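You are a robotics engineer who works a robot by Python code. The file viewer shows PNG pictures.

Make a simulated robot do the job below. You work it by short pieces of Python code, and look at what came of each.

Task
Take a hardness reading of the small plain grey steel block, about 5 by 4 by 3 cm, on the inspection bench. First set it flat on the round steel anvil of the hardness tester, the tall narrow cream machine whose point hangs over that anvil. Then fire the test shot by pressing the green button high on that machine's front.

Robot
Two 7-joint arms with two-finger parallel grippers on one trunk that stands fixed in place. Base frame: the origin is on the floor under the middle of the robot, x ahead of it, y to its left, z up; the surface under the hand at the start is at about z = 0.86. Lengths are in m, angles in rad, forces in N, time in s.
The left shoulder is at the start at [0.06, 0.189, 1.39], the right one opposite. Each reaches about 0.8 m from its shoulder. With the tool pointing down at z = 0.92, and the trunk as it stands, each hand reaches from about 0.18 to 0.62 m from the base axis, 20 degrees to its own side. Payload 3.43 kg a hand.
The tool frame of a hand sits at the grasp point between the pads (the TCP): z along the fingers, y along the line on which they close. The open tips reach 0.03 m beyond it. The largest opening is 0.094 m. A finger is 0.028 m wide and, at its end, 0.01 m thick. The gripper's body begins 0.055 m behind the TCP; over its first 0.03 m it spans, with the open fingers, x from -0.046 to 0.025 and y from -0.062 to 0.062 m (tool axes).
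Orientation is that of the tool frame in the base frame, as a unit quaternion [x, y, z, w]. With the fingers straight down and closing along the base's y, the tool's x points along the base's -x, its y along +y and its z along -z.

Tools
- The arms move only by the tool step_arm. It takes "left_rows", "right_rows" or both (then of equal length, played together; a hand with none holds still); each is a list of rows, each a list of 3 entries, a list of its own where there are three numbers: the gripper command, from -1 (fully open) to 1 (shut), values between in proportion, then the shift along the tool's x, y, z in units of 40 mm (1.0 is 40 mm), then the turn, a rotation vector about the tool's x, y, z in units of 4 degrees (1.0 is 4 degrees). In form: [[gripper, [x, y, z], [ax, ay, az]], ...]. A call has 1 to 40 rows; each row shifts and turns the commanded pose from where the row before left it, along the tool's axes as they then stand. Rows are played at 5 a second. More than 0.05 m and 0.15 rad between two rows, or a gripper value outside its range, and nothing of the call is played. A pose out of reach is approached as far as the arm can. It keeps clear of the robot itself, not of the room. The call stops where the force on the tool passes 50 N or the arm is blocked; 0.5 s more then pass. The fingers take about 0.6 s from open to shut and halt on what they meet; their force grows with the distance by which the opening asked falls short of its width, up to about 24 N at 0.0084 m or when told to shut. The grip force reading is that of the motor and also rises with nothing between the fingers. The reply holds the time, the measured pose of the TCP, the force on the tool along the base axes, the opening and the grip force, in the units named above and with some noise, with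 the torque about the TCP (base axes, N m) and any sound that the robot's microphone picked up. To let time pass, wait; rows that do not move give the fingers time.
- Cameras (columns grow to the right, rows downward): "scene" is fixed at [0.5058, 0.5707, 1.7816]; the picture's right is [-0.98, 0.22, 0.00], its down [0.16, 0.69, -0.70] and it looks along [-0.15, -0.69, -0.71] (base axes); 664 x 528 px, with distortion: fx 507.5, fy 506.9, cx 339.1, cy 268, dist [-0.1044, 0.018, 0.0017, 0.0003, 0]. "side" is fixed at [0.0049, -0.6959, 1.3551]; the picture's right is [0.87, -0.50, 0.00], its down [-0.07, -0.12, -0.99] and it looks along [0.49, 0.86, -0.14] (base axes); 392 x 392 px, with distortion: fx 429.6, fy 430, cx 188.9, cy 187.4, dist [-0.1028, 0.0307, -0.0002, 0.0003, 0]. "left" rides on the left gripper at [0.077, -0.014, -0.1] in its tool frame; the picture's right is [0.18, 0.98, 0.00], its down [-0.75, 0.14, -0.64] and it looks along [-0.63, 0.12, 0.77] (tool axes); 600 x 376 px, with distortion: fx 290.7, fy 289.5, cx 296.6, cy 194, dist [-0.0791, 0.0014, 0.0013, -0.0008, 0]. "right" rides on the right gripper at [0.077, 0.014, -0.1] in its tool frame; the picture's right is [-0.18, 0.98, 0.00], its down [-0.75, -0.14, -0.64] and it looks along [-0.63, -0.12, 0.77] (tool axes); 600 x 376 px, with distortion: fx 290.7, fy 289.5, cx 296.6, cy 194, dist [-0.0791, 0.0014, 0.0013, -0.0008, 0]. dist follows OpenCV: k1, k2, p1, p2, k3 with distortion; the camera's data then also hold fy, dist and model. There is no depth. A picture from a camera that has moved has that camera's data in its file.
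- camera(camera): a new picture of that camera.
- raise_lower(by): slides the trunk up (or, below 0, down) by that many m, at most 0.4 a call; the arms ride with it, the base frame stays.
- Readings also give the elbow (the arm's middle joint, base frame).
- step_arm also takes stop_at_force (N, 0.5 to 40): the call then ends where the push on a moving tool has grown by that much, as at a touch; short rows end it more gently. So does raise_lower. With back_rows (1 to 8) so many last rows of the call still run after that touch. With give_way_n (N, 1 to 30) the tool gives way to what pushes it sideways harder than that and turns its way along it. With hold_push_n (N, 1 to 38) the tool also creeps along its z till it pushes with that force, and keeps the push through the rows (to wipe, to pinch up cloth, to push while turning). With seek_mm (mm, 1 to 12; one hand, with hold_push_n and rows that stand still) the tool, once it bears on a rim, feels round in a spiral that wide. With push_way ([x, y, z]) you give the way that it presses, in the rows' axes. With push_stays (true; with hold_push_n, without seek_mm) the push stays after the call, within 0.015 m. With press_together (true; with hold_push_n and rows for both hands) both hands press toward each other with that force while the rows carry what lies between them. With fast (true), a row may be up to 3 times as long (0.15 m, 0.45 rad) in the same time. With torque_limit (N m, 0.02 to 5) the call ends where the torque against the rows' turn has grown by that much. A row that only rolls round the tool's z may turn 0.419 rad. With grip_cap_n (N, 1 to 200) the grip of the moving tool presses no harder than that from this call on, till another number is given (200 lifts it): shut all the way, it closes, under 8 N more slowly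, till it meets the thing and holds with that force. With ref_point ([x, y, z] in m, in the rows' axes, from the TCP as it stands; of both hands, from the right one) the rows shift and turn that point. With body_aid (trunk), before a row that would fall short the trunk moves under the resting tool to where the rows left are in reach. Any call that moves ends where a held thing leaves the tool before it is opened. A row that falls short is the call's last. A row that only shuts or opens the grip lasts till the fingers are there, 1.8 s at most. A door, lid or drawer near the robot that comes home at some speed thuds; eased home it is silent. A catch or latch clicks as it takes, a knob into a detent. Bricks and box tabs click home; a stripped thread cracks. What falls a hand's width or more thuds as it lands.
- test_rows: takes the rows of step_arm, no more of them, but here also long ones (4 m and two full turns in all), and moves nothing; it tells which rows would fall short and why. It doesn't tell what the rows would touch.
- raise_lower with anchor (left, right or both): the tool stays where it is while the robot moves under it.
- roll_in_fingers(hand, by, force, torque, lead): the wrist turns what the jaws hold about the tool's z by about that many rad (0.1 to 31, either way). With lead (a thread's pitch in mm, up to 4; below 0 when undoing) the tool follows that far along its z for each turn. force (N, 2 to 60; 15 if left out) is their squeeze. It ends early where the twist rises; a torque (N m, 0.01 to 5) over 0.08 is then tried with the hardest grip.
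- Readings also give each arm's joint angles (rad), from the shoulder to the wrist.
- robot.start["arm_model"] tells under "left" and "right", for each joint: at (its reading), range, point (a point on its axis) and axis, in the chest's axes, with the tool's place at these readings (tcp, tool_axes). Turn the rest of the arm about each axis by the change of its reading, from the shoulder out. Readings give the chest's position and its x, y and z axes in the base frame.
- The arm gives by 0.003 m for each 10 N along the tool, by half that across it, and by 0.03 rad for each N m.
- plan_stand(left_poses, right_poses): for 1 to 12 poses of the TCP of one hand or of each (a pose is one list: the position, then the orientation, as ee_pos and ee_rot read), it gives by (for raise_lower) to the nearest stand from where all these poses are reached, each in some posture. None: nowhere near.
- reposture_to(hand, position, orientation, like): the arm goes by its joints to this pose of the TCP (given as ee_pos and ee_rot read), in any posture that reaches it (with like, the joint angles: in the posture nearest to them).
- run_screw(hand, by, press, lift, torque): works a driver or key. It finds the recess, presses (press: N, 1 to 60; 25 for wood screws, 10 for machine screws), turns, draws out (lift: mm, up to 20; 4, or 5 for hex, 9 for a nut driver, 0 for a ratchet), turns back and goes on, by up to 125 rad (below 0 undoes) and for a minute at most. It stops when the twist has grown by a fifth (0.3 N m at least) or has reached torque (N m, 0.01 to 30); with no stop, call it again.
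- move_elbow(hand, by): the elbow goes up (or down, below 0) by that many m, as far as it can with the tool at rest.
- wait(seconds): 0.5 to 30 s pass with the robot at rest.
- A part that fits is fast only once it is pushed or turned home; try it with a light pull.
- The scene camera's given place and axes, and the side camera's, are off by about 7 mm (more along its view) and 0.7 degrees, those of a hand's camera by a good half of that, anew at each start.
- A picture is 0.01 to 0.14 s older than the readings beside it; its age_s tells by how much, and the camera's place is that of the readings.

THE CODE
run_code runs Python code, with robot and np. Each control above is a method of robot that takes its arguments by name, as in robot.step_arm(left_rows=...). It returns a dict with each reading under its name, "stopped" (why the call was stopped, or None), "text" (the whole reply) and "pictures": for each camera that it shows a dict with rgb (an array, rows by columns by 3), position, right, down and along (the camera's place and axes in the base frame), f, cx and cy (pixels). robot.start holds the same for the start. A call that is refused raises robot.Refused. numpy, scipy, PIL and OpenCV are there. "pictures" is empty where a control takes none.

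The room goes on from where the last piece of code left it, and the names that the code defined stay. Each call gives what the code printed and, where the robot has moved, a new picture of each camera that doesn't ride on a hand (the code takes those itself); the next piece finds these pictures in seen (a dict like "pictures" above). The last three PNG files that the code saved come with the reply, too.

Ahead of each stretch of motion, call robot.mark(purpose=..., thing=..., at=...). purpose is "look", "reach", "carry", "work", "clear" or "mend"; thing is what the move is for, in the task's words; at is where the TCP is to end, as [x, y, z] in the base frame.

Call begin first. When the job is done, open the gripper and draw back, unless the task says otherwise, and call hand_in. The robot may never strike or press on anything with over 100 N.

Request:
begin()

```text
The code runs in /workdir/runs/start0.
time_s: 0.0
left_ee_pos: [0.3231, 0.1358, 1.3684]
left_ee_rot: [0.0, 1.0, 0.0, 0.0]
left_contact_force: [-0.4, -0.6, -0.3]
left_ft_torque: [-0.01, 0.03, -0.04]
left_finger_gap: 0.0941
left_gripper_force: 0.0
left_joint angles: [-0.199, 0.005, -0.042, 2.248, 0.0, 0.932, 0.199]
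left_elbow: [0.0896, 0.1823, 1.7101]
right_ee_pos: [0.3193, -0.1453, 1.3688]
right_ee_rot: [0.0, 1.0, 0.0, 0.0]
right_contact_force: [0.1, -0.5, -0.5]
right_ft_torque: [-0.03, -0.02, -0.04]
right_finger_gap: 0.0939
right_gripper_force: 0.0
right_joint angles: [-0.166, -0.035, -0.003, 2.248, 0.0, 0.932, 0.166]
right_elbow: [0.0839, -0.1851, 1.7083]
trunk travel left (down, up): [-0.962, 0.028]
chest position: [0.0007, -0.0004, 1.3895]
chest axes: [[1.0, 0.0, -0.0006], [0.0, 1.0, 0.0], [0.0006, 0.0, 1.0]]
at 0 s; pictures: scene, side
```

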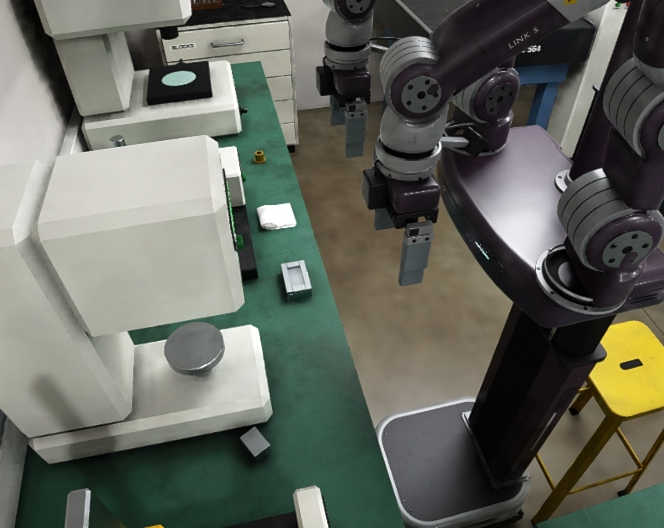

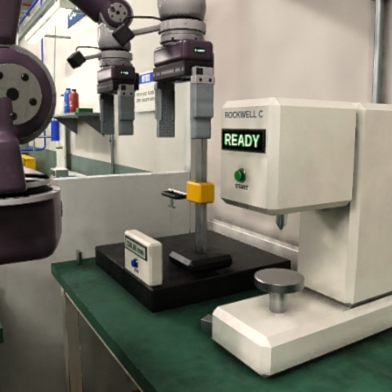

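```python
import cv2, json
from PIL import Image
print(robot.start.keys())
P={}
for c in ['scene','side','left','right']:
    r=robot.camera(camera=c)
    p=r['pictures'][c]; P[c]=p
    print(c,{k:v for k,v in p.items() if k!='rgb'})
    Image.fromarray(p['rgb']).save(f'{c}0.png')
def up(p,name,box=None,s=2):
    im=Image.fromarray(p['rgb'])
    if box: im=im.crop(box)
    im=im.resize((im.width*s,im.height*s),Image.BICUBIC); im.save(name)
up(P['scene'],'a.png'); up(P['left'],'b.png'); up(P['right'],'c.png')
print(robot.start['arm_model'])
```

```text
dict_keys(['stopped', 'text', 'time_s', 'left_ee_pos', 'left_ee_rot', 'left_contact_force', 'left_ft_torque', 'left_finger_gap', 'left_gripper_force', 'left_joint angles', 'left_elbow', 'right_ee_pos', 'right_ee_rot', 'right_contact_force', 'right_ft_torque', 'right_finger_gap', 'right_gripper_force', 'right_joint angles', 'right_elbow', 'trunk travel left (down, up)', 'chest position', 'chest axes', 'pictures', 'arm_model'])
scene {'position': array([0.5058, 0.5707, 1.7816]), 'right': array([-0.9756,  0.2194,  0.    ]), 'down': array([ 0.1561,  0.6943, -0.7026]), 'along': array([-0.1542, -0.6854, -0.7116]), 'f': 507.5, 'cx': 339.1, 'cy': 268.0, 'fy': 506.9, 'dist': array([-0.1044,  0.018 ,  0.0017,  0.0003,  0.    ]), 'model': 'radial', 'age_s': 0.035}
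side {'position': array([ 0.0049, -0.6959,  1.3551]), 'right': array([ 0.867 , -0.4984,  0.    ]), 'down': array([-0.0679, -0.1181, -0.9907]), 'along': array([ 0.4937,  0.8589, -0.1362]), 'f': 429.6, 'cx': 188.9, 'cy': 187.4, 'fy': 430.0, 'dist': array([-0.1028,  0.0307, -0.0002,  0.0003,  0.    ]), 'model': 'radial', 'age_s': 0.028}
left {'position': array([0.2448, 0.1219, 1.4686]), 'right': array([-1.836e-01,  9.830e-01, -3.000e-04]), 'down': array([0.7545, 0.1411, 0.6409]), 'along': array([ 0.63  ,  0.1174, -0.7676]), 'f': 290.7, 'cx': 296.6, 'cy': 194.0, 'fy': 289.5, 'dist': array([-0.0791,  0.0014,  0.0013, -0.0008,  0.    ]), 'model': 'radial', 'age_s': 0.028}
right {'position': array([ 0.242 , -0.1327,  1.4703]), 'right': array([1.848e-01, 9.828e-01, 9.000e-04]), 'down': array([ 0.7532, -0.1422,  0.6422]), 'along': array([ 0.6313, -0.118 , -0.7665]), 'f': 290.7, 'cx': 296.6, 'cy': 194.0, 'fy': 289.5, 'dist': array([-0.0791,  0.0014,  0.0013, -0.0008,  0.    ]), 'model': 'radial', 'age_s': 0.048}
{'left': {'at': [-0.19932, 0.00471, -0.04259, 2.24833, 0.0, 0.93113, 0.19932], 'range': [[-2.25147, 2.25147], [-0.31416, 2.70526], [-0.45379, 1.65806], [0.03491, 2.56563], [-2.86234, 2.86234], [-2.00713, 0.95993], [-3.00197, 3.00197]], 'point': [[0.0593, 0.1889, -0.0996], [0.0592, 0.1889, 0.0004], [0.0599, 0.1887, 0.1592], [0.0878, 0.183, 0.3192], [0.1762, 0.1652, 0.2954], [0.3209, 0.136, 0.1857], [0.3209, 0.136, 0.1157]], 'axis': [[-0.0006, 0.0, 1.0], [0.198, 0.9802, 0.0001], [0.198, 0.9802, 0.0001], [0.198, 0.9802, 0.0001], [-0.7867, 0.1589, 0.5965], [0.198, 0.9802, 0.0001], [-0.0005, 0.0, 1.0]], 'slides': [False, False, False, False, False, False, False], 'tcp': [0.321, 0.136, -0.0193], 'tool_axes': [[-1.0, 0.0, -0.0005], [0.0, 1.0, 0.0], [0.0005, 0.0, -1.0]]}, 'right':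 {'at': [-0.16511, -0.03543, -0.00279, 2.24816, 0.0, 0.93166, 0.16511], 'range': [[-2.25147, 2.25147], [-0.31416, 2.70526], [-0.45379, 1.65806], [0.03491, 2.56563], [-2.86234, 2.86234], [-2.00713, 0.95993], [-3.00197, 3.00197]], 'point': [[0.0593, -0.1888, -0.0996], [0.0592, -0.1888, 0.0004], [0.0536, -0.1897, 0.1591], [0.0817, -0.185, 0.3191], [0.1706, -0.1702, 0.2953], [0.3163, -0.146, 0.1857], [0.3163, -0.146, 0.1157]], 'axis': [[0.0006, 0.0, -1.0], [-0.1643, 0.9864, -0.0001], [-0.1643, 0.9864, -0.0001], [-0.1643, 0.9864, -0.0001], [0.792, 0.1319, -0.5962], [-0.1643, 0.9864, -0.0002], [0.0005, -0.0001, -1.0]], 'slides': [False, False, False, False, False, False, False], 'tcp': [0.3164, -0.146, -0.0193], 'tool_axes': [[-1.0, 0.0, -0.0005], [0.0, 1.0, -0.0001], [0.0005, -0.0001, -1.0]]}}
at 0 s; pictures: a.png, b.png, c.png
```

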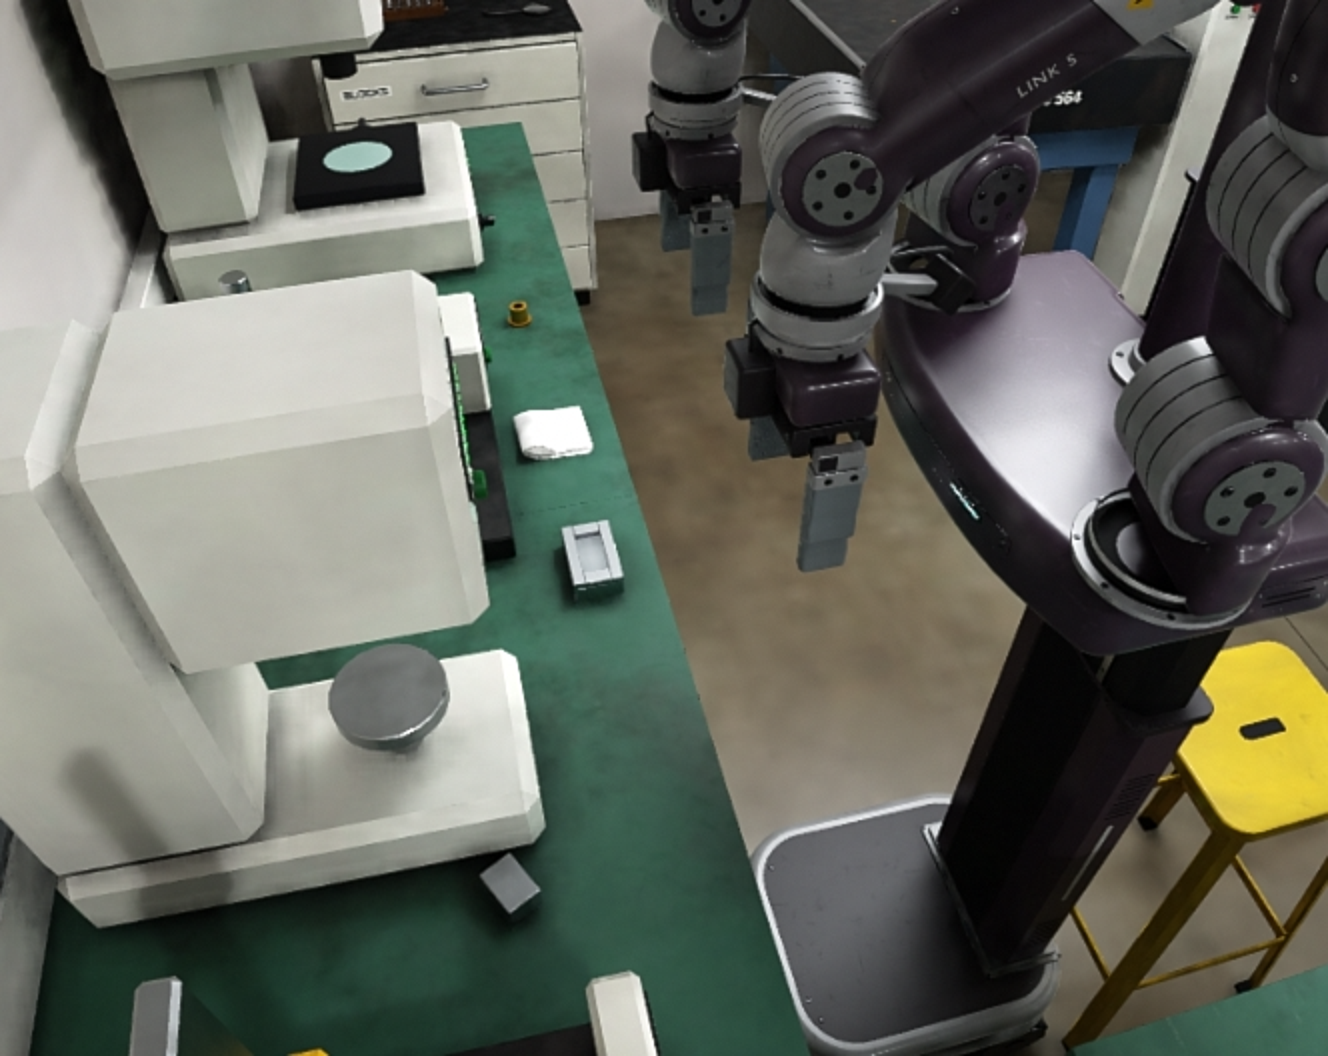

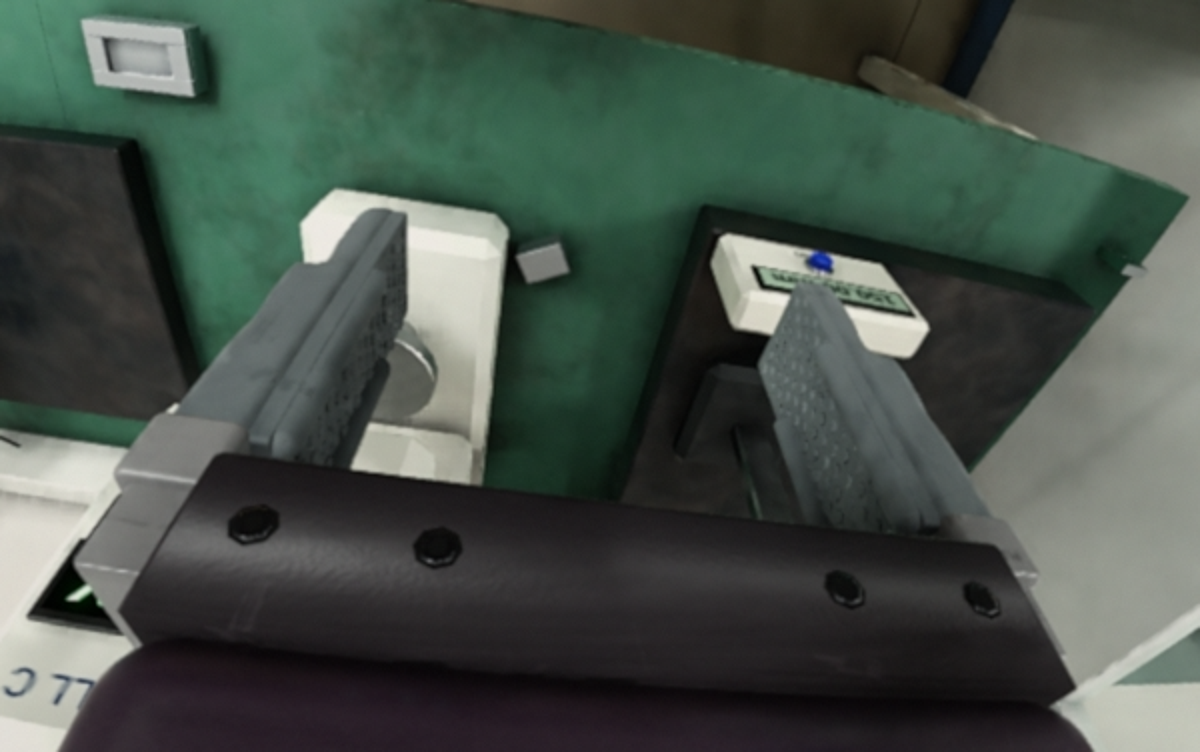

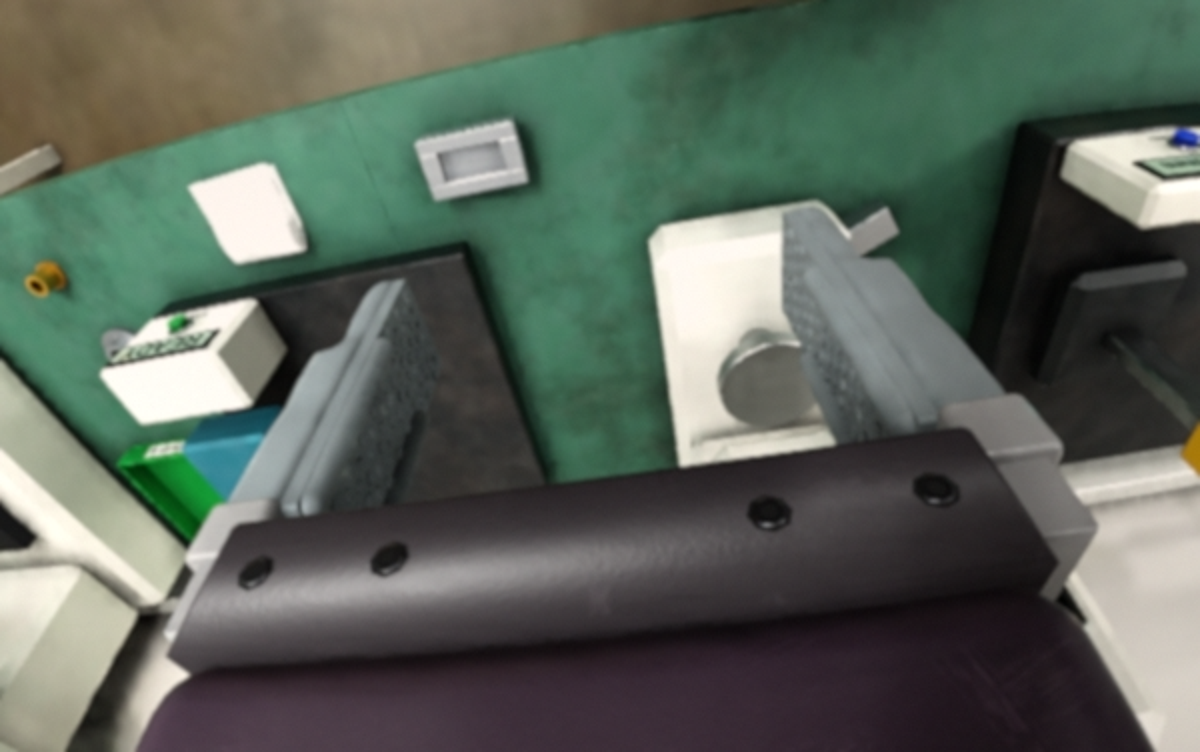

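```python
def K(p): return np.array([[p['f'],0,p['cx']],[0,p['fy'],p['cy']],[0,0,1.]])
def ray(p,u,v):
    x,y=cv2.undistortPointsIter(np.array([[[u,v]]],float),K(p),np.array(p['dist']),None,None,(3,100,1e-9))[0,0]
    d=p['right']*x+p['down']*y+p['along']; return np.array(p['position']),d/np.linalg.norm(d)
def onz(p,u,v,z):
    o,d=ray(p,u,v); return o+d*(z-o[2])/d[2]
def proj(p,X):
    X=np.atleast_2d(np.array(X,float))-p['position']
    C=np.stack([X@p['right'],X@p['down'],X@p['along']],1)
    return cv2.projectPoints(C,np.zeros(3),np.zeros(3),K(p),np.array(p['dist']))[0][:,0]
def tri(obs):
    A=np.zeros((3,3));b=np.zeros(3)
    for p,u,v in obs:
        o,d=ray(p,u,v);M=np.eye(3)-np.outer(d,d);A+=M;b+=M@o
    X=np.linalg.solve(A,b)
    return X,[np.round(proj(p,X)[0]-[u,v],1) for p,u,v in obs]
from PIL import ImageDraw
def crop(p,box,s,step=10,gain=1.0):
    a=np.clip(p['rgb'].astype(float)*gain,0,255).astype(np.uint8)
    im=Image.fromarray(a).crop(box); im=im.resize((im.width*s,im.height*s),Image.BICUBIC)
    d=ImageDraw.Draw(im)
    for u in range((box[0]//step+1)*step,box[2],step):
        x=(u-box[0]+.5)*s; d.line([x,0,x,8],fill='red'); d.text((x+2,8),str(u),fill='red')
    for v in range((box[1]//step+1)*step,box[3],step):
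        y=(v-box[1]+.5)*s; d.line([0,y,8,y],fill='red'); d.text((10,y-4),str(v),fill='red')
    return im
def mont(ims,name):
    W=sum(i.width for i in ims);H=max(i.height for i in ims);m=Image.new('RGB',(W,H));x=0
    for i in ims: m.paste(i,(x,0));x+=i.width
    m.save(name)
np.set_printoptions(precision=4,suppress=True)
mont([crop(P['scene'],(225,410,285,470),10),crop(P['left'],(240,100,300,160),10)],'a.png')
crop(P['side'],(190,85,392,392),4).save('b.png')
crop(P['scene'],(130,120,300,440),4).save('c.png')
```

```text
at 0 s; pictures: a.png, b.png, c.png
```

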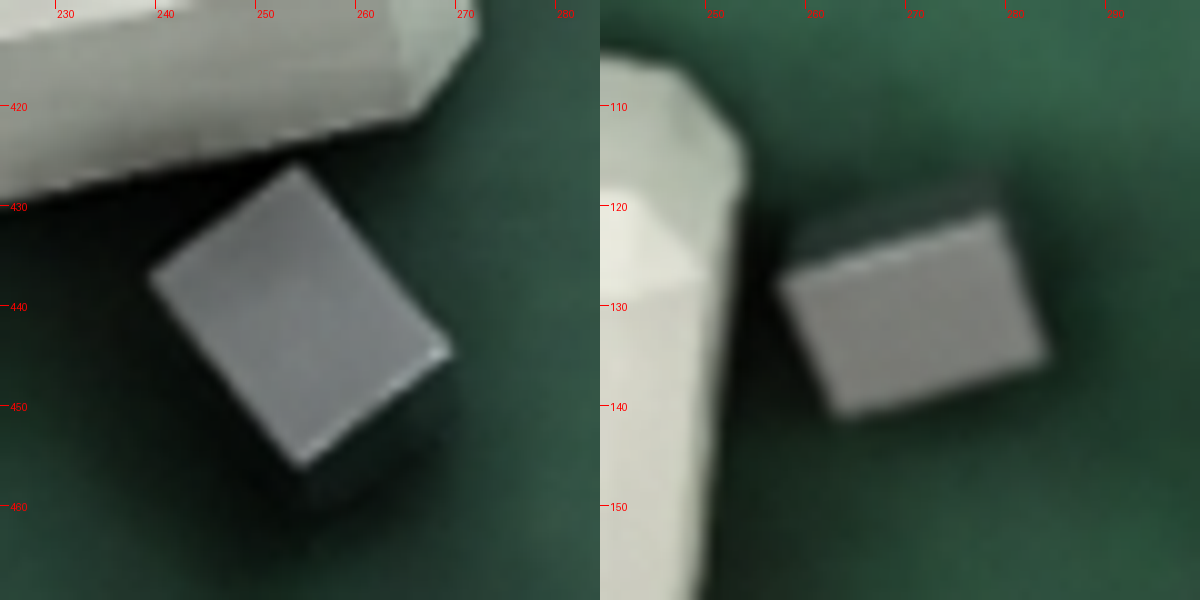

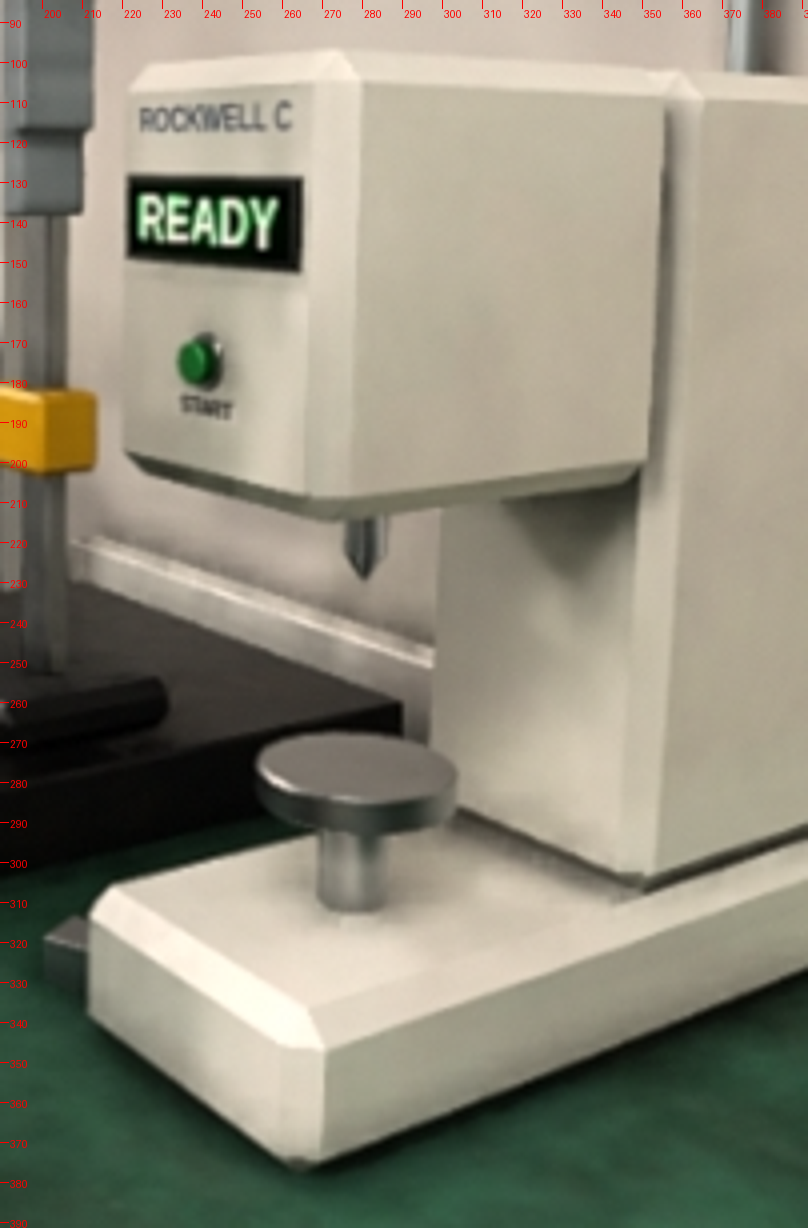

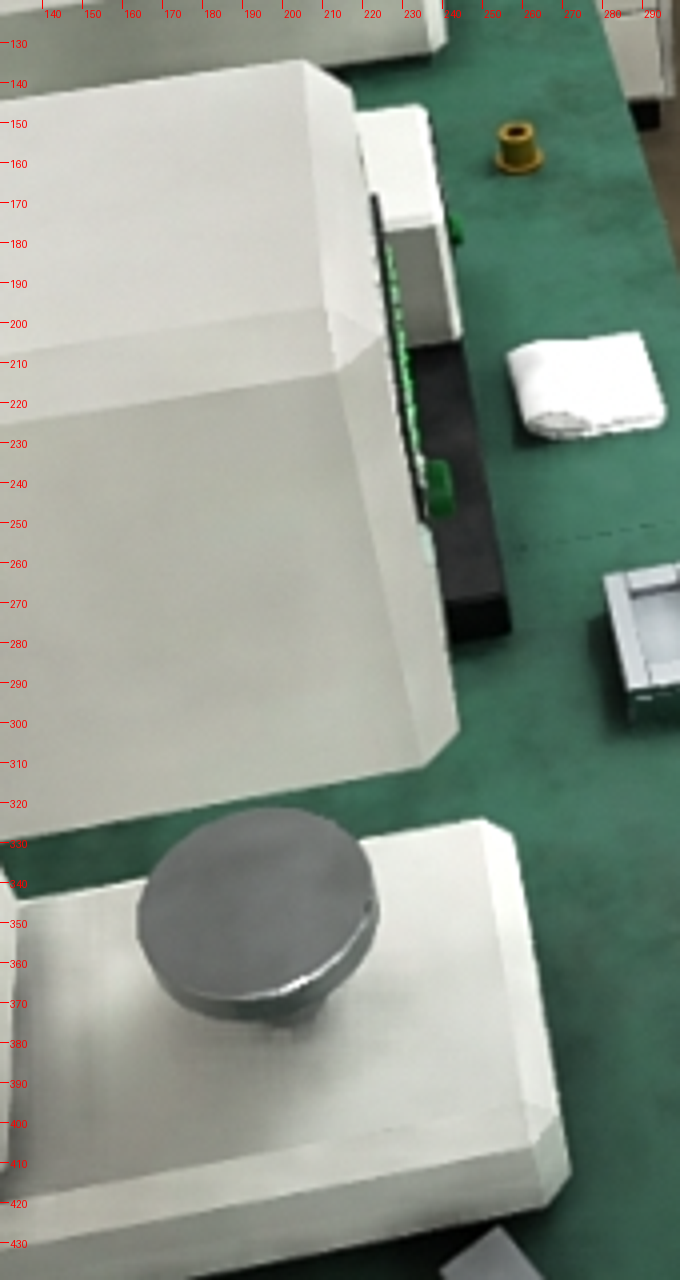

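```python
S,D,L,Rr=P['scene'],P['side'],P['left'],P['right']
sc=[(254,425.5),(270,444.5),(254.5,456.5),(239,437)]
lc=[(257,127.5),(279,120.5),(284.5,135.5),(263,141.5)]
for a,b in zip(sc,lc):
    print(tri([(S,*a),(L,*b)]), onz(S,*a,0.89), onz(L,*b,0.89))
print('anvil',tri([(S,193.5,345.3),(D,278.5,276)]))
print('button',tri([(S,241.5,241.5),(D,237,175)]))
print('head corner bottom front left',tri([(S,244,302),(D,220.5,197.5)]))
print('head corner top front left',tri([(S,224.5,204),(D,221.5,107)]))
print('head corner top front right',tri([(S,217,142),(D,267.5,104.5)]))
print('base front top left',tri([(S,260.5,394.5),(D,217,305.5)]))
print('base front top right',tri([(S,249.5,324),(D,266,336)]))
mont([crop(Rr,(310,90,460,240),5),crop(L,(140,85,270,250),5)],'a.png')
```

```text
(array([0.5605, 0.0859, 0.8766]), [array([2.4, 1.9]), array([-1.9,  1.7])]) [0.5636 0.0883 0.89  ] [0.5485 0.0904 0.89  ]
(array([0.5348, 0.1318, 0.8774]), [array([2.7, 1.9]), array([-2.1,  1.9])]) [0.5388 0.1332 0.89  ] [0.5234 0.1353 0.89  ]
(array([0.5668, 0.1501, 0.8805]), [array([2.3, 1.7]), array([-1.7,  1.5])]) [0.5698 0.1506 0.89  ] [0.5571 0.1527 0.89  ]
(array([0.5919, 0.104 , 0.8784]), [array([1.9, 1.6]), array([-1.5,  1.3])]) [0.594  0.1061 0.89  ] [0.581  0.1073 0.89  ]
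anvil (array([ 0.6384, -0.0078,  1.0346]), [array([3.8, 2.3]), array([ 3.1, -1.7])])
button (array([ 0.5203, -0.0051,  1.2664]), [array([4. , 2.9]), array([ 3.1, -2. ])])
head corner bottom front left (array([0.5295, 0.0649, 1.2098]), [array([4.7, 2.6]), array([ 3.2, -1.6])])
head corner top front left (array([0.5323, 0.0752, 1.4034]), [array([2.5, 2.4]), array([ 1.4, -1.3])])
head corner top front right (array([ 0.5354, -0.0709,  1.4026]), [array([1.6, 2.2]), array([ 1.3, -1.6])])
base front top left (array([0.5315, 0.0719, 0.9586]), [array([5.3, 2. ]), array([ 4.3, -1.4])])
base front top right (array([ 0.5348, -0.0971,  0.9574]), [array([4.6, 2.3]), array([ 4.9, -2.1])])
at 0 s; pictures: a.png
```

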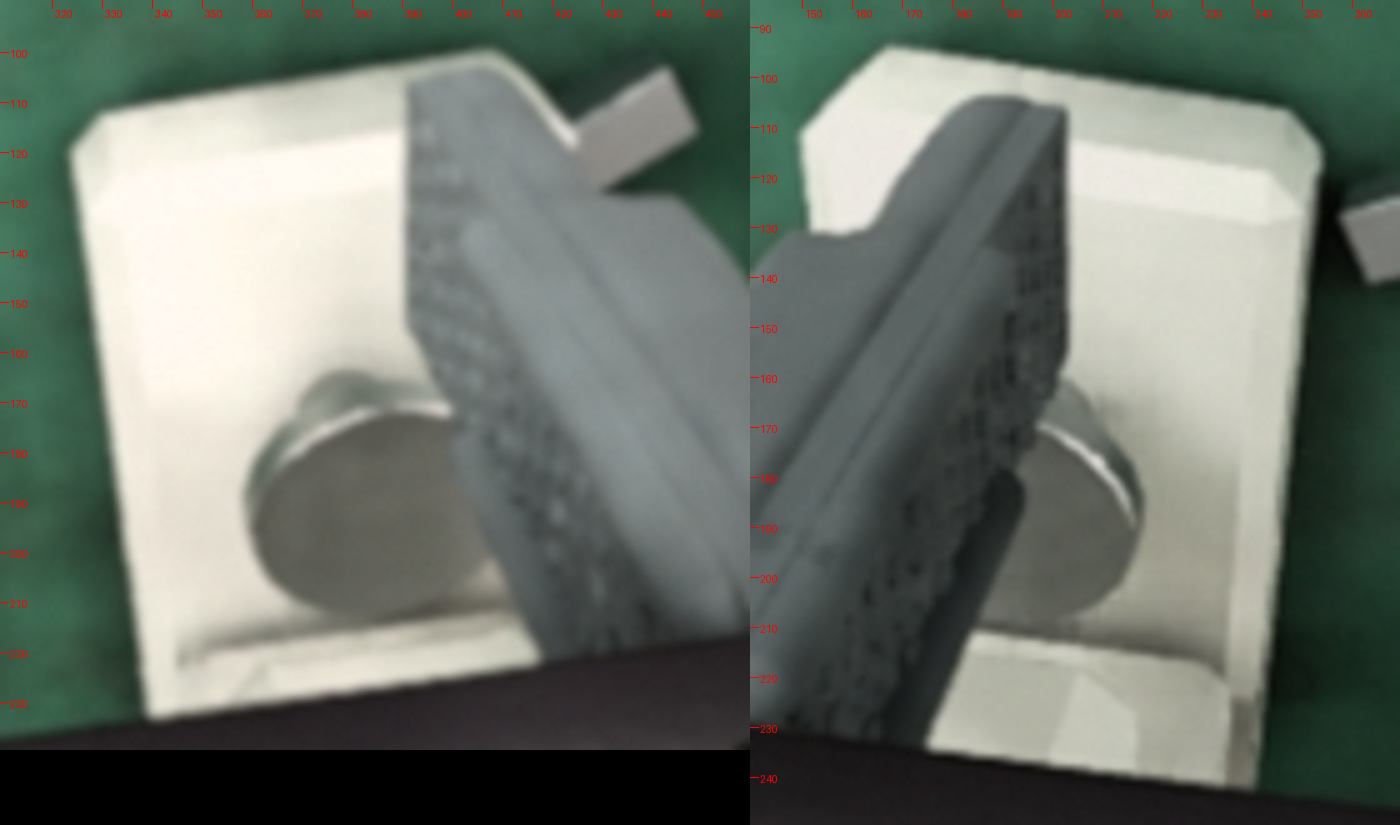

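```python
# average several frames for less grain (robot stands)
def avgpic(c,n=6):
    ps=[robot.camera(camera=c)['pictures'][c] for _ in range(n)]
    p=dict(ps[-1]); p['rgb']=np.mean([q['rgb'].astype(float) for q in ps],0).round().astype(np.uint8)
    for k in ['position','right','down','along']: p[k]=np.mean([q[k] for q in ps],0)
    return p
mont([crop(S,(240,140,330,310),6),crop(L,(30,0,120,60),6),crop(Rr,(195,45,275,110),6)],'a.png')
mont([crop(S,(310,60,480,300),5,gain=1.5),crop(D,(60,20,230,150),5,gain=1.5)],'b.png')
mont([crop(D,(45,215,225,325),5,gain=1.5),crop(L,(340,85,600,260),3,gain=1.5)],'c.png')
```

```text
at 0 s; pictures: a.png, b.png, c.png
```

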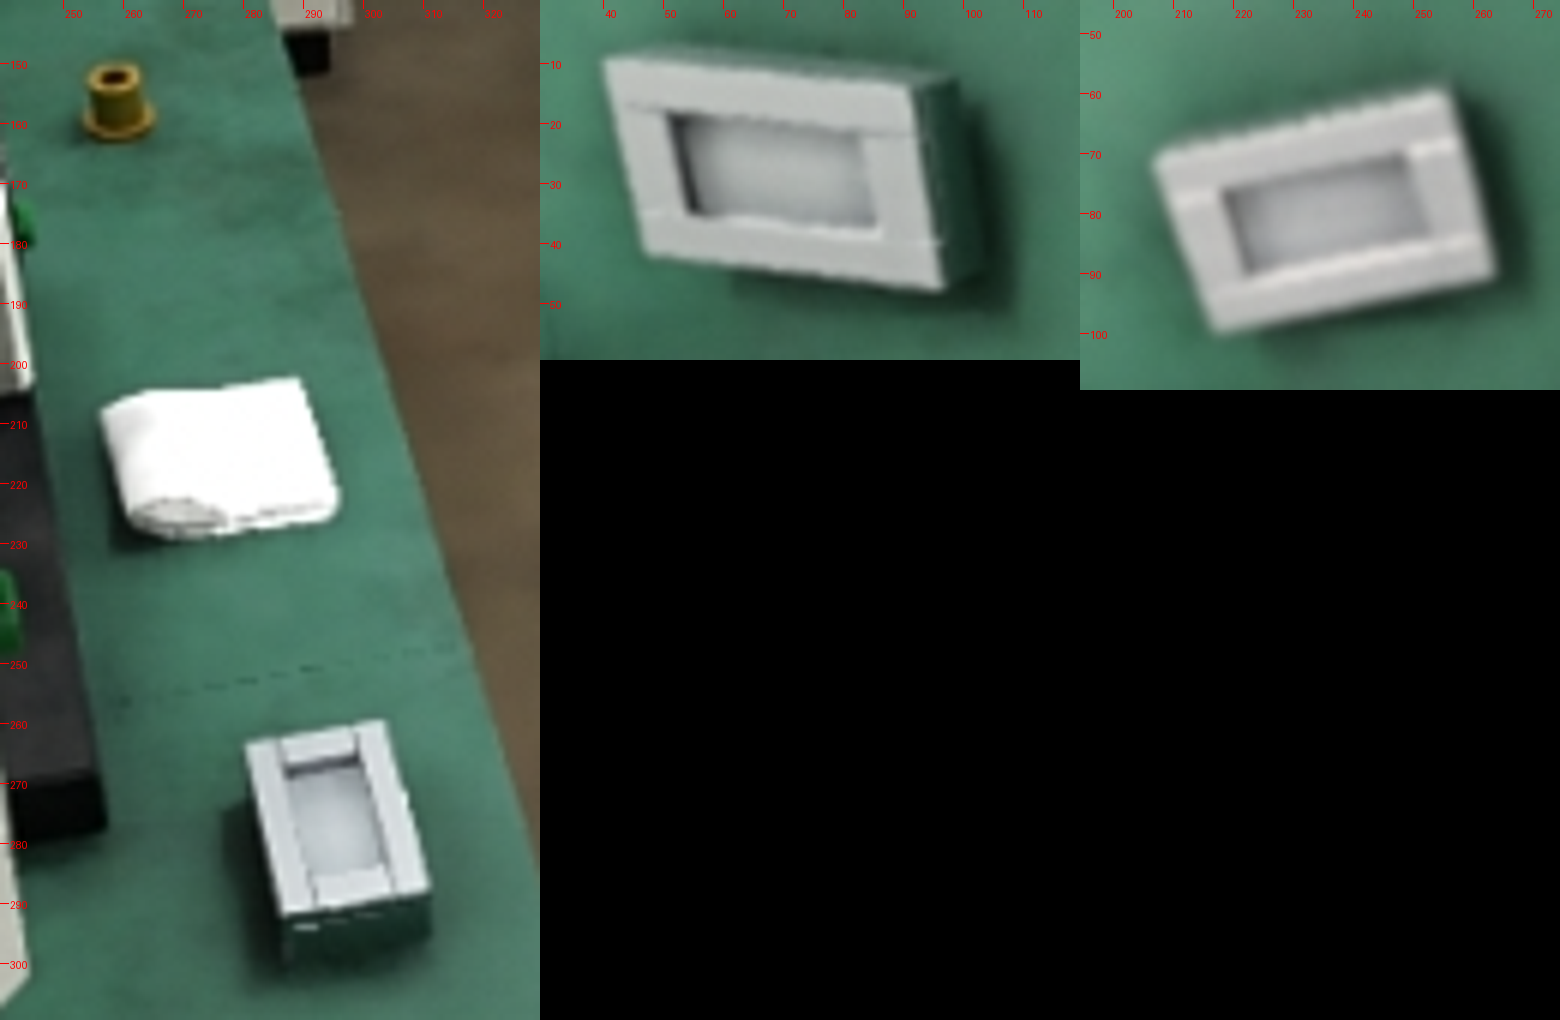

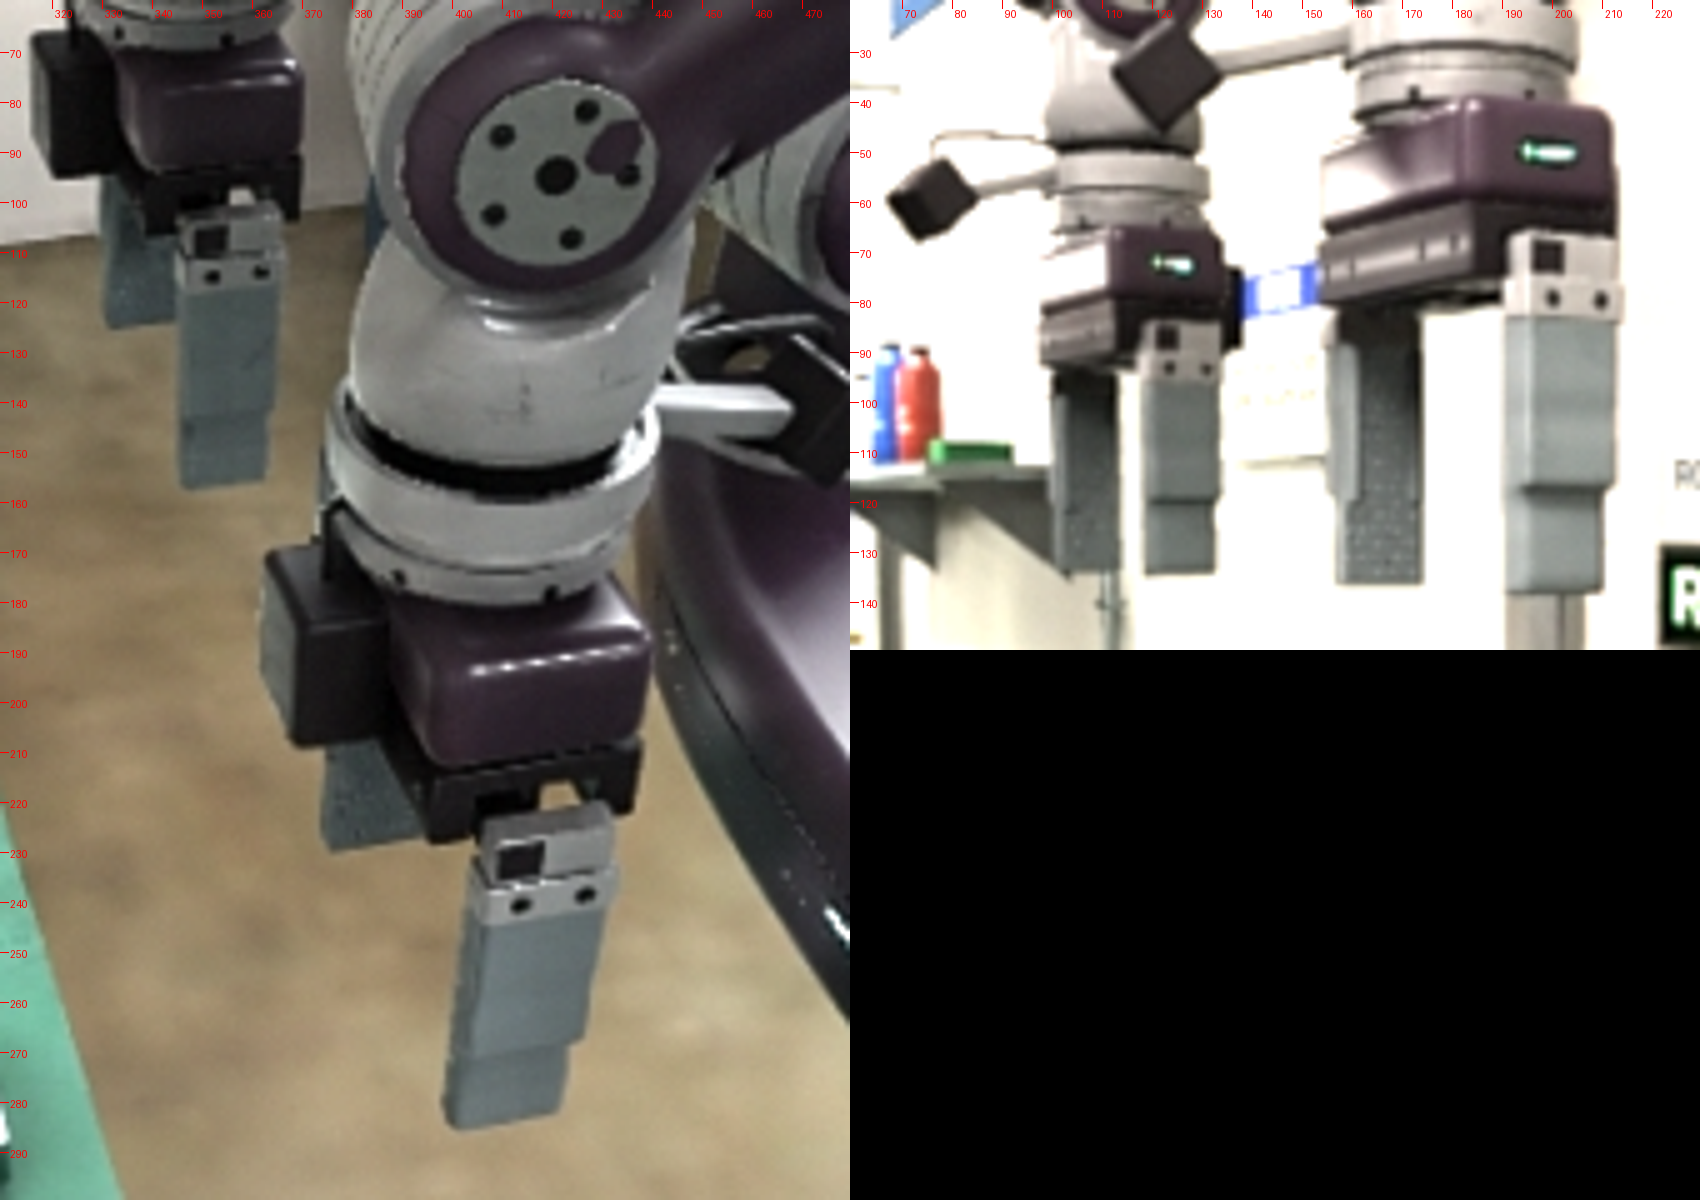

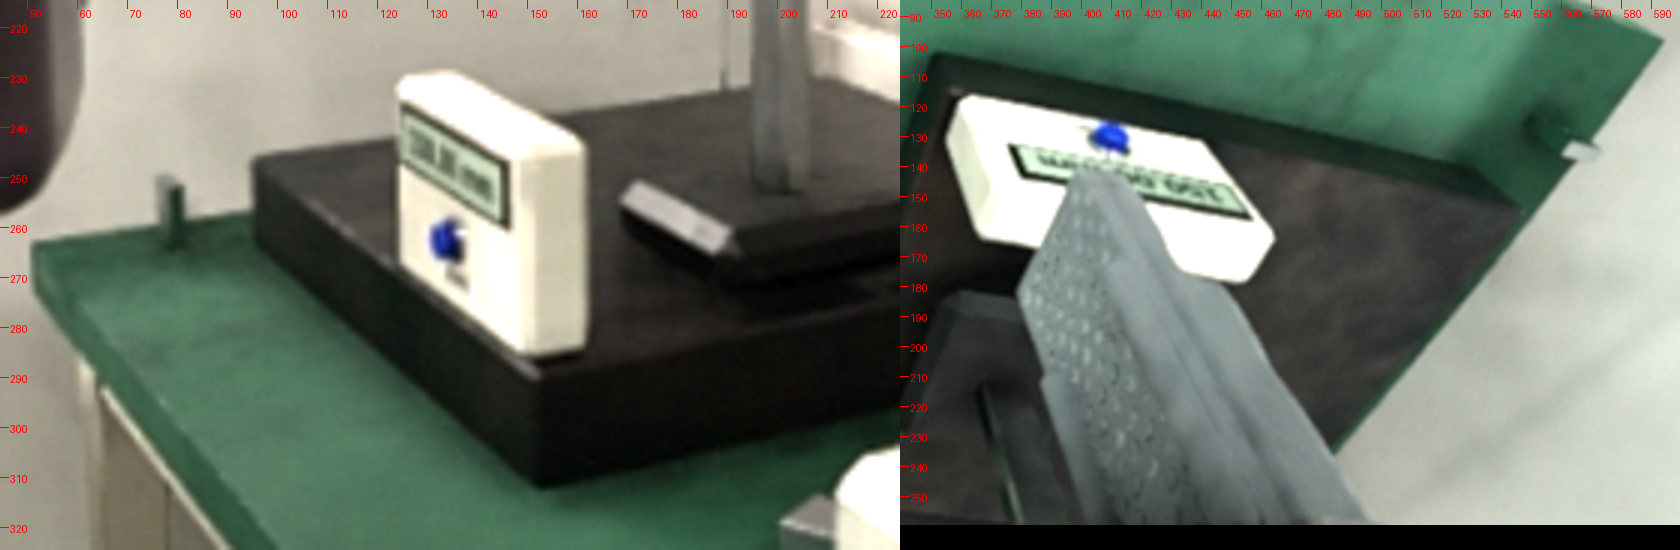

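```python
from scipy.optimize import least_squares
from scipy.spatial.transform import Rotation as Rot, Slerp
def corr(p,c):
    M=np.stack([p['right'],p['down'],p['along']],1); M2=M@Rot.from_rotvec(c[3:]).as_matrix()
    q=dict(p); q['position']=p['position']+M@c[:3]; q['right'],q['down'],q['along']=M2.T; return q
views={'S':(S,0),'D':(D,1),'L':(L,2),'R':(Rr,3)}
pts={
'b0':{'S':sc[0],'L':lc[0]},
'b1':{'S':sc[1],'L':lc[1],'R':(443.2,102.5),'D':(200.5,319)},
'b2':{'S':sc[2],'L':lc[2],'R':(449.5,115.5),'D':(208.5,313)},
'b3':{'S':sc[3],'L':lc[3]},
'p0':{'S':(303.5,259.3),'L':(40,9.2),'R':(206.5,70.8)},
'p1':{'S':(311.2,287.7),'L':(91,13.7),'R':(256,59)},
'p2':{'S':(286,292),'L':(97,48),'R':(264,90.5)},
'p3':{'S':(280.3,263.3),'L':(47,42),'R':(217,100.3)},
'anvil':{'S':(193.5,345.3),'D':(278.5,276)},
'button':{'S':(241.5,241.5),'D':(237,175)},
'hbl':{'S':(244,302),'D':(220.5,197.5)},
'htl':{'S':(224.5,204),'D':(221.5,107)},
'htr':{'S':(217,142),'D':(267.5,104.5)},
'btl':{'S':(260.5,394.5),'D':(217,305.5),'L':(241.5,129)},
'btr':{'S':(249.5,324),'D':(266,336)},
'blue':{'D':(132.7,262.5),'L':(409.7,128.8),'R':(593,67.5)},
'plate_b':{'D':(152.8,312.3),'L':(351.5,101.8),'R':(509,61)},
'plate_t':{'D':(152,289),'L':(357.5,114.7)},
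'benchc':{'D':(50.5,263),'L':(594,98)},
'gb':{'D':(78,250.5),'L':(566.5,134.8)},
'brass':{'S':(258.5,152.2),'R':(17.5,142)},
'disp_tr':{'D':(146.5,247),'L':(380,143.5)},
'disp_tl':{'D':(124.5,235),'L':(458,157.8)},
'plate2':{'S':(255.5,267.7),'R':(231,126.5)},
}
lp=np.array([0.3221,0.1359,1.3688]); rp=np.array([0.319,-0.146,1.3695])
known=[('S',lp+[0,0.057,-0.03],(410.5,284)),('S',rp+[0,0.057,-0.03],(354.5,156.5)),
       ('D',lp+[0,-0.052,-0.03],(125.3,134.2)),('D',lp+[0,0.052,-0.03],(106.8,133.6)),
       ('D',rp+[0,-0.052,-0.03],(200.3,137.8)),('D',rp+[0,0.052,-0.03],(165.3,136))]
def BA():
    names=list(pts)
    X0=np.array([tri([(views[k][0],*uv) for k,uv in pts[n].items()])[0] for n in names])
    sig=np.array([[.004,.004,.007,.008,.008,.008]]*2+[[.0025,.0025,.004,.0045,.0045,.0045]]*2)
    def res(x):
        C=x[:24].reshape(4,6);X=x[24:].reshape(-1,3)
        V={k:corr(p,C[i]) for k,(p,i) in views.items()}
        r=[(C/sig).ravel()]
        for k in V:
            idx=[i for i,n in enumerate(names) if k in pts[n]]
            if idx: r.append(((proj(V[k],X[idx])-np.array([pts[names[i]][k] for i in idx]))/0.6).ravel())
        for k,Y,uv in known: r.append((proj(V[k],Y)[0]-uv)/1.2)
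        z=lambda n:X[names.index(n),2]
        for g in (['b0','b1','b2','b3'],['p0','p1','p2','p3'],['plate_b','benchc'],['htl','htr'],['btl','btr']):
            zz=np.array([z(n) for n in g]); r.append((zz-zz.mean())/0.0005)
        r.append([(z('plate_b')-0.86)/0.004])
        return np.concatenate(r)
    s=least_squares(res,np.r_[np.zeros(24),X0.ravel()],loss='soft_l1',f_scale=2,x_scale=0.01)
    C=s.x[:24].reshape(4,6);X=dict(zip(names,s.x[24:].reshape(-1,3)))
    V={k:corr(p,C[i]) for k,(p,i) in views.items()}
    print(C)
    for n in names: print(n,X[n],{k:np.round(proj(V[k],X[n])[0]-uv,1).tolist() for k,uv in pts[n].items()})
    for k,Y,uv in known: print(k,proj(V[k],Y)[0]-uv)
    return C,X,V
C,X,V=BA()
```

```text
[[ 0.001  -0.001  -0.0052 -0.0015  0.0143  0.0083]
 [ 0.0044 -0.0013 -0.0016 -0.0081  0.0062  0.0003]
 [-0.0011  0.0012  0.0023 -0.0018  0.0017 -0.0049]
 [ 0.001  -0.0004 -0.0022  0.0019  0.0044  0.0025]]
b0 [0.5526 0.0905 0.8891] {'S': [-0.1, -0.0], 'L': [0.1, -0.1]}
b1 [0.5278 0.1355 0.8889] {'S': [0.2, -0.2], 'L': [0.1, 0.2], 'R': [0.0, 0.1], 'D': [-0.0, -0.2]}
b2 [0.5606 0.1527 0.8891] {'S': [-0.6, -0.0], 'L': [0.0, -0.2], 'R': [-0.1, -0.1], 'D': [-0.6, 0.2]}
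b3 [0.5839 0.1077 0.8891] {'S': [-0.4, -0.1], 'L': [0.2, -0.5]}
p0 [ 0.375  -0.3313  0.8922] {'S': [-0.1, -0.1], 'L': [-0.0, -0.1], 'R': [0.1, 0.0]}
p1 [ 0.3738 -0.2312  0.8921] {'S': [0.6, 0.1], 'L': [-0.0, -0.1], 'R': [0.0, 0.5]}
p2 [ 0.4354 -0.2312  0.8922] {'S': [0.2, 0.2], 'L': [-0.3, 0.2], 'R': [0.1, -0.1]}
p3 [ 0.4352 -0.3316  0.8922] {'S': [-0.6, -0.3], 'L': [0.2, 0.1], 'R': [-0.1, -0.6]}
anvil [ 0.6341 -0.0192  1.0274] {'S': [0.0, 0.0], 'D': [0.0, -0.0]}
button [ 0.5141 -0.0205  1.2588] {'S': [0.1, 0.1], 'D': [0.1, -0.1]}
hbl [0.5255 0.0528 1.202 ] {'S': [0.0, 0.0], 'D': [0.0, -0.0]}
htl [0.5262 0.0557 1.3934] {'S': [-0.3, -0.3], 'D': [-0.6, 0.2]}
htr [ 0.5257 -0.0937  1.3935] {'S': [0.1, 0.1], 'D': [0.1, 0.0]}
btl [0.5287 0.0641 0.9512] {'S': [0.3, 0.0], 'D': [0.4, -0.3], 'L': [0.1, -0.0]}
btr [ 0.5288 -0.1067  0.9513] {'S': [0.4, 0.3], 'D': [0.4, -0.0]}
blue [0.4537 0.3766 0.9759] {'D': [0.0, 0.0], 'L': [-0.0, 0.0], 'R': [0.0, -0.1]}
plate_b [0.468  0.2831 0.86  ] {'D': [-0.4, 0.4], 'L': [-0.4, 0.3], 'R': [0.2, -0.0]}
plate_t [0.4676 0.2857 0.9259] {'D': [-0.6, 0.2], 'L': [-0.2, 0.4]}
benchc [0.3239 0.8445 0.8599] {'D': [0.2, -0.1], 'L': [0.1, -0.1]}
gb [0.4116 0.7833 0.9105] {'D': [0.3, -0.0], 'L': [0.1, -0.1]}
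brass [ 0.4248 -0.848   0.894 ] {'S': [-0.1, -0.1], 'R': [0.0, -0.1]}
disp_tr [0.4645 0.3063 1.037 ] {'D': [-0.1, 0.0], 'L': [-0.0, 0.1]}
disp_tl [0.4635 0.4573 1.0358] {'D': [0.2, -0.0], 'L': [0.1, -0.1]}
plate2 [ 0.496  -0.3196  0.9013] {'S': [0.2, 0.1], 'R': [-0.1, 0.2]}
S [0.7867 0.1517]
S [-0.5444  0.1423]
D [-0.0455  0.0021]
D [ 0.3134 -0.2267]
D [ 0.378  -0.3464]
D [ 0.5341 -0.2144]
at 0 s; pictures: none, as the robot has not moved
```

```python
def onpl(p,u,v,ax,val):
    o,d=ray(p,u,v); return o+d*(val-o[ax])/d[ax]
print('point',onpl(V['D'],280,229,1,-0.02), 'shaft top',onpl(V['D'],281,213,1,-0.02))
print('head bottom',onpl(V['D'],272,214.5,0,0.538),onpl(V['D'],265,208,0,0.5258),onpl(V['D'],278,208.5,0,0.538), onpl(V['D'],351,199,1,-0.106))
print('base left side',onpl(V['S'],262,406,2,0.94),onpl(V['S'],266,421,2,0.87),onpl(V['S'],272.5,413,2,0.87),onpl(V['L'],253,120,2,0.94),onpl(V['L'],241,240,2,0.94))
print('base front',onpl(V['D'],270,346.5,2,0.94),onpl(V['D'],260,346,2,0.94),onpl(V['D'],211.5,313,2,0.94))
print('column',onpl(V['D'],346,305,2,0.951))
for uv in [(163.5,349),(223.3,342),(198,321.3),(189,369.3)]: print('anv',onz(V['S'],*uv,1.0274))
for uv in [(360,194),(385,171.7),(385,213)]: print('anvR',onz(V['R'],*uv,1.0274))
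print('display',onpl(V['D'],161.5,243,1,0.297),onpl(V['D'],149,246,0,0.465),onpl(V['D'],127,229,0,0.468), onz(V['L'],366,163.5,1.045),onz(V['L'],464.5,163,1.045),onz(V['S'],296,490,1.045),onz(V['S'],318,486,1.045))
print('gauge col', tri([(V['D'],200,252),(V['R'],556,171)]))
print('gauge scriber', onpl(V['D'],161,192,1,0.47))
# hand camera housing, from the side picture
for uv in [(67,60),(73,67.7),(85,60),(79,51)]: print('camL',onpl(V['D'],*uv,1,0.122)-lp)
for uv in [(112,34),(122,46),(134,34),(124,23)]: print('camR',onpl(V['D'],*uv,1,-0.132-0.018)-rp)
for uv in [(99,52),(131.5,54),(138,74),(138,83)]: print('wrist',onpl(V['D'],*uv,1,0.136)-lp)
mont([crop(D,(40,0,230,110),7,gain=1.3)],'a.png')
mont([crop(S,(360,0,560,200),5,gain=1.6)],'b.png')
```

```text
point [ 0.6323 -0.02    1.1345] shaft top [ 0.6336 -0.02    1.1696]
head bottom [ 0.538  -0.0994  1.191 ] [ 0.5258 -0.0932  1.2035] [ 0.538  -0.1154  1.2051] [ 0.7533 -0.106   1.2024]
base left side [0.5301 0.082  0.94  ] [0.529 0.076 0.87 ] [0.5138 0.0616 0.87  ] [0.511  0.0836 0.94  ] [0.8732 0.0847 0.94  ]
base front [ 0.5217 -0.1262  0.94  ] [ 0.5067 -0.1147  0.94  ] [0.5079 0.0568 0.94  ]
column [ 0.7807 -0.0898  0.951 ]
anv [ 0.6889 -0.0231  1.0274]
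anv [ 0.5795 -0.0143  1.0274]
anv [ 0.6232 -0.0744  1.0274]
anv [0.6443 0.032  1.0274]
anvR [ 0.6294 -0.0724  1.0274]
anvR [ 0.5827 -0.0228  1.0274]
anvR [ 0.6929 -0.0219  1.0274]
display [0.5045 0.297  1.0448] [0.465  0.2911 1.0436] [0.468  0.4492 1.055 ] [0.5034 0.2932 1.045 ] [0.4666 0.468  1.045 ] [0.4981 0.2907 1.045 ] [0.4657 0.2922 1.045 ]
gauge col (array([0.6889, 0.3889, 0.9701]), [array([ 1.8, -0.7]), array([ 1.1, -2.4])])
gauge scriber [0.5907 0.47   1.1522]
camL [-0.0997 -0.0139  0.1095]
camL [-0.0886 -0.0139  0.0959]
camL [-0.065  -0.0139  0.1116]
camL [-0.0764 -0.0139  0.1277]
camR [-0.1074 -0.004   0.1058]
camR [-0.0936 -0.004   0.0915]
camR [-0.0762 -0.004   0.1088]
camR [-0.0904 -0.004   0.1218]
wrist [-0.0321  0.0001  0.131 ]
wrist [0.037  0.0001 0.1321]
wrist [0.051  0.0001 0.0925]
wrist [0.0508 0.0001 0.0741]
at 0 s; pictures: a.png, b.png
```

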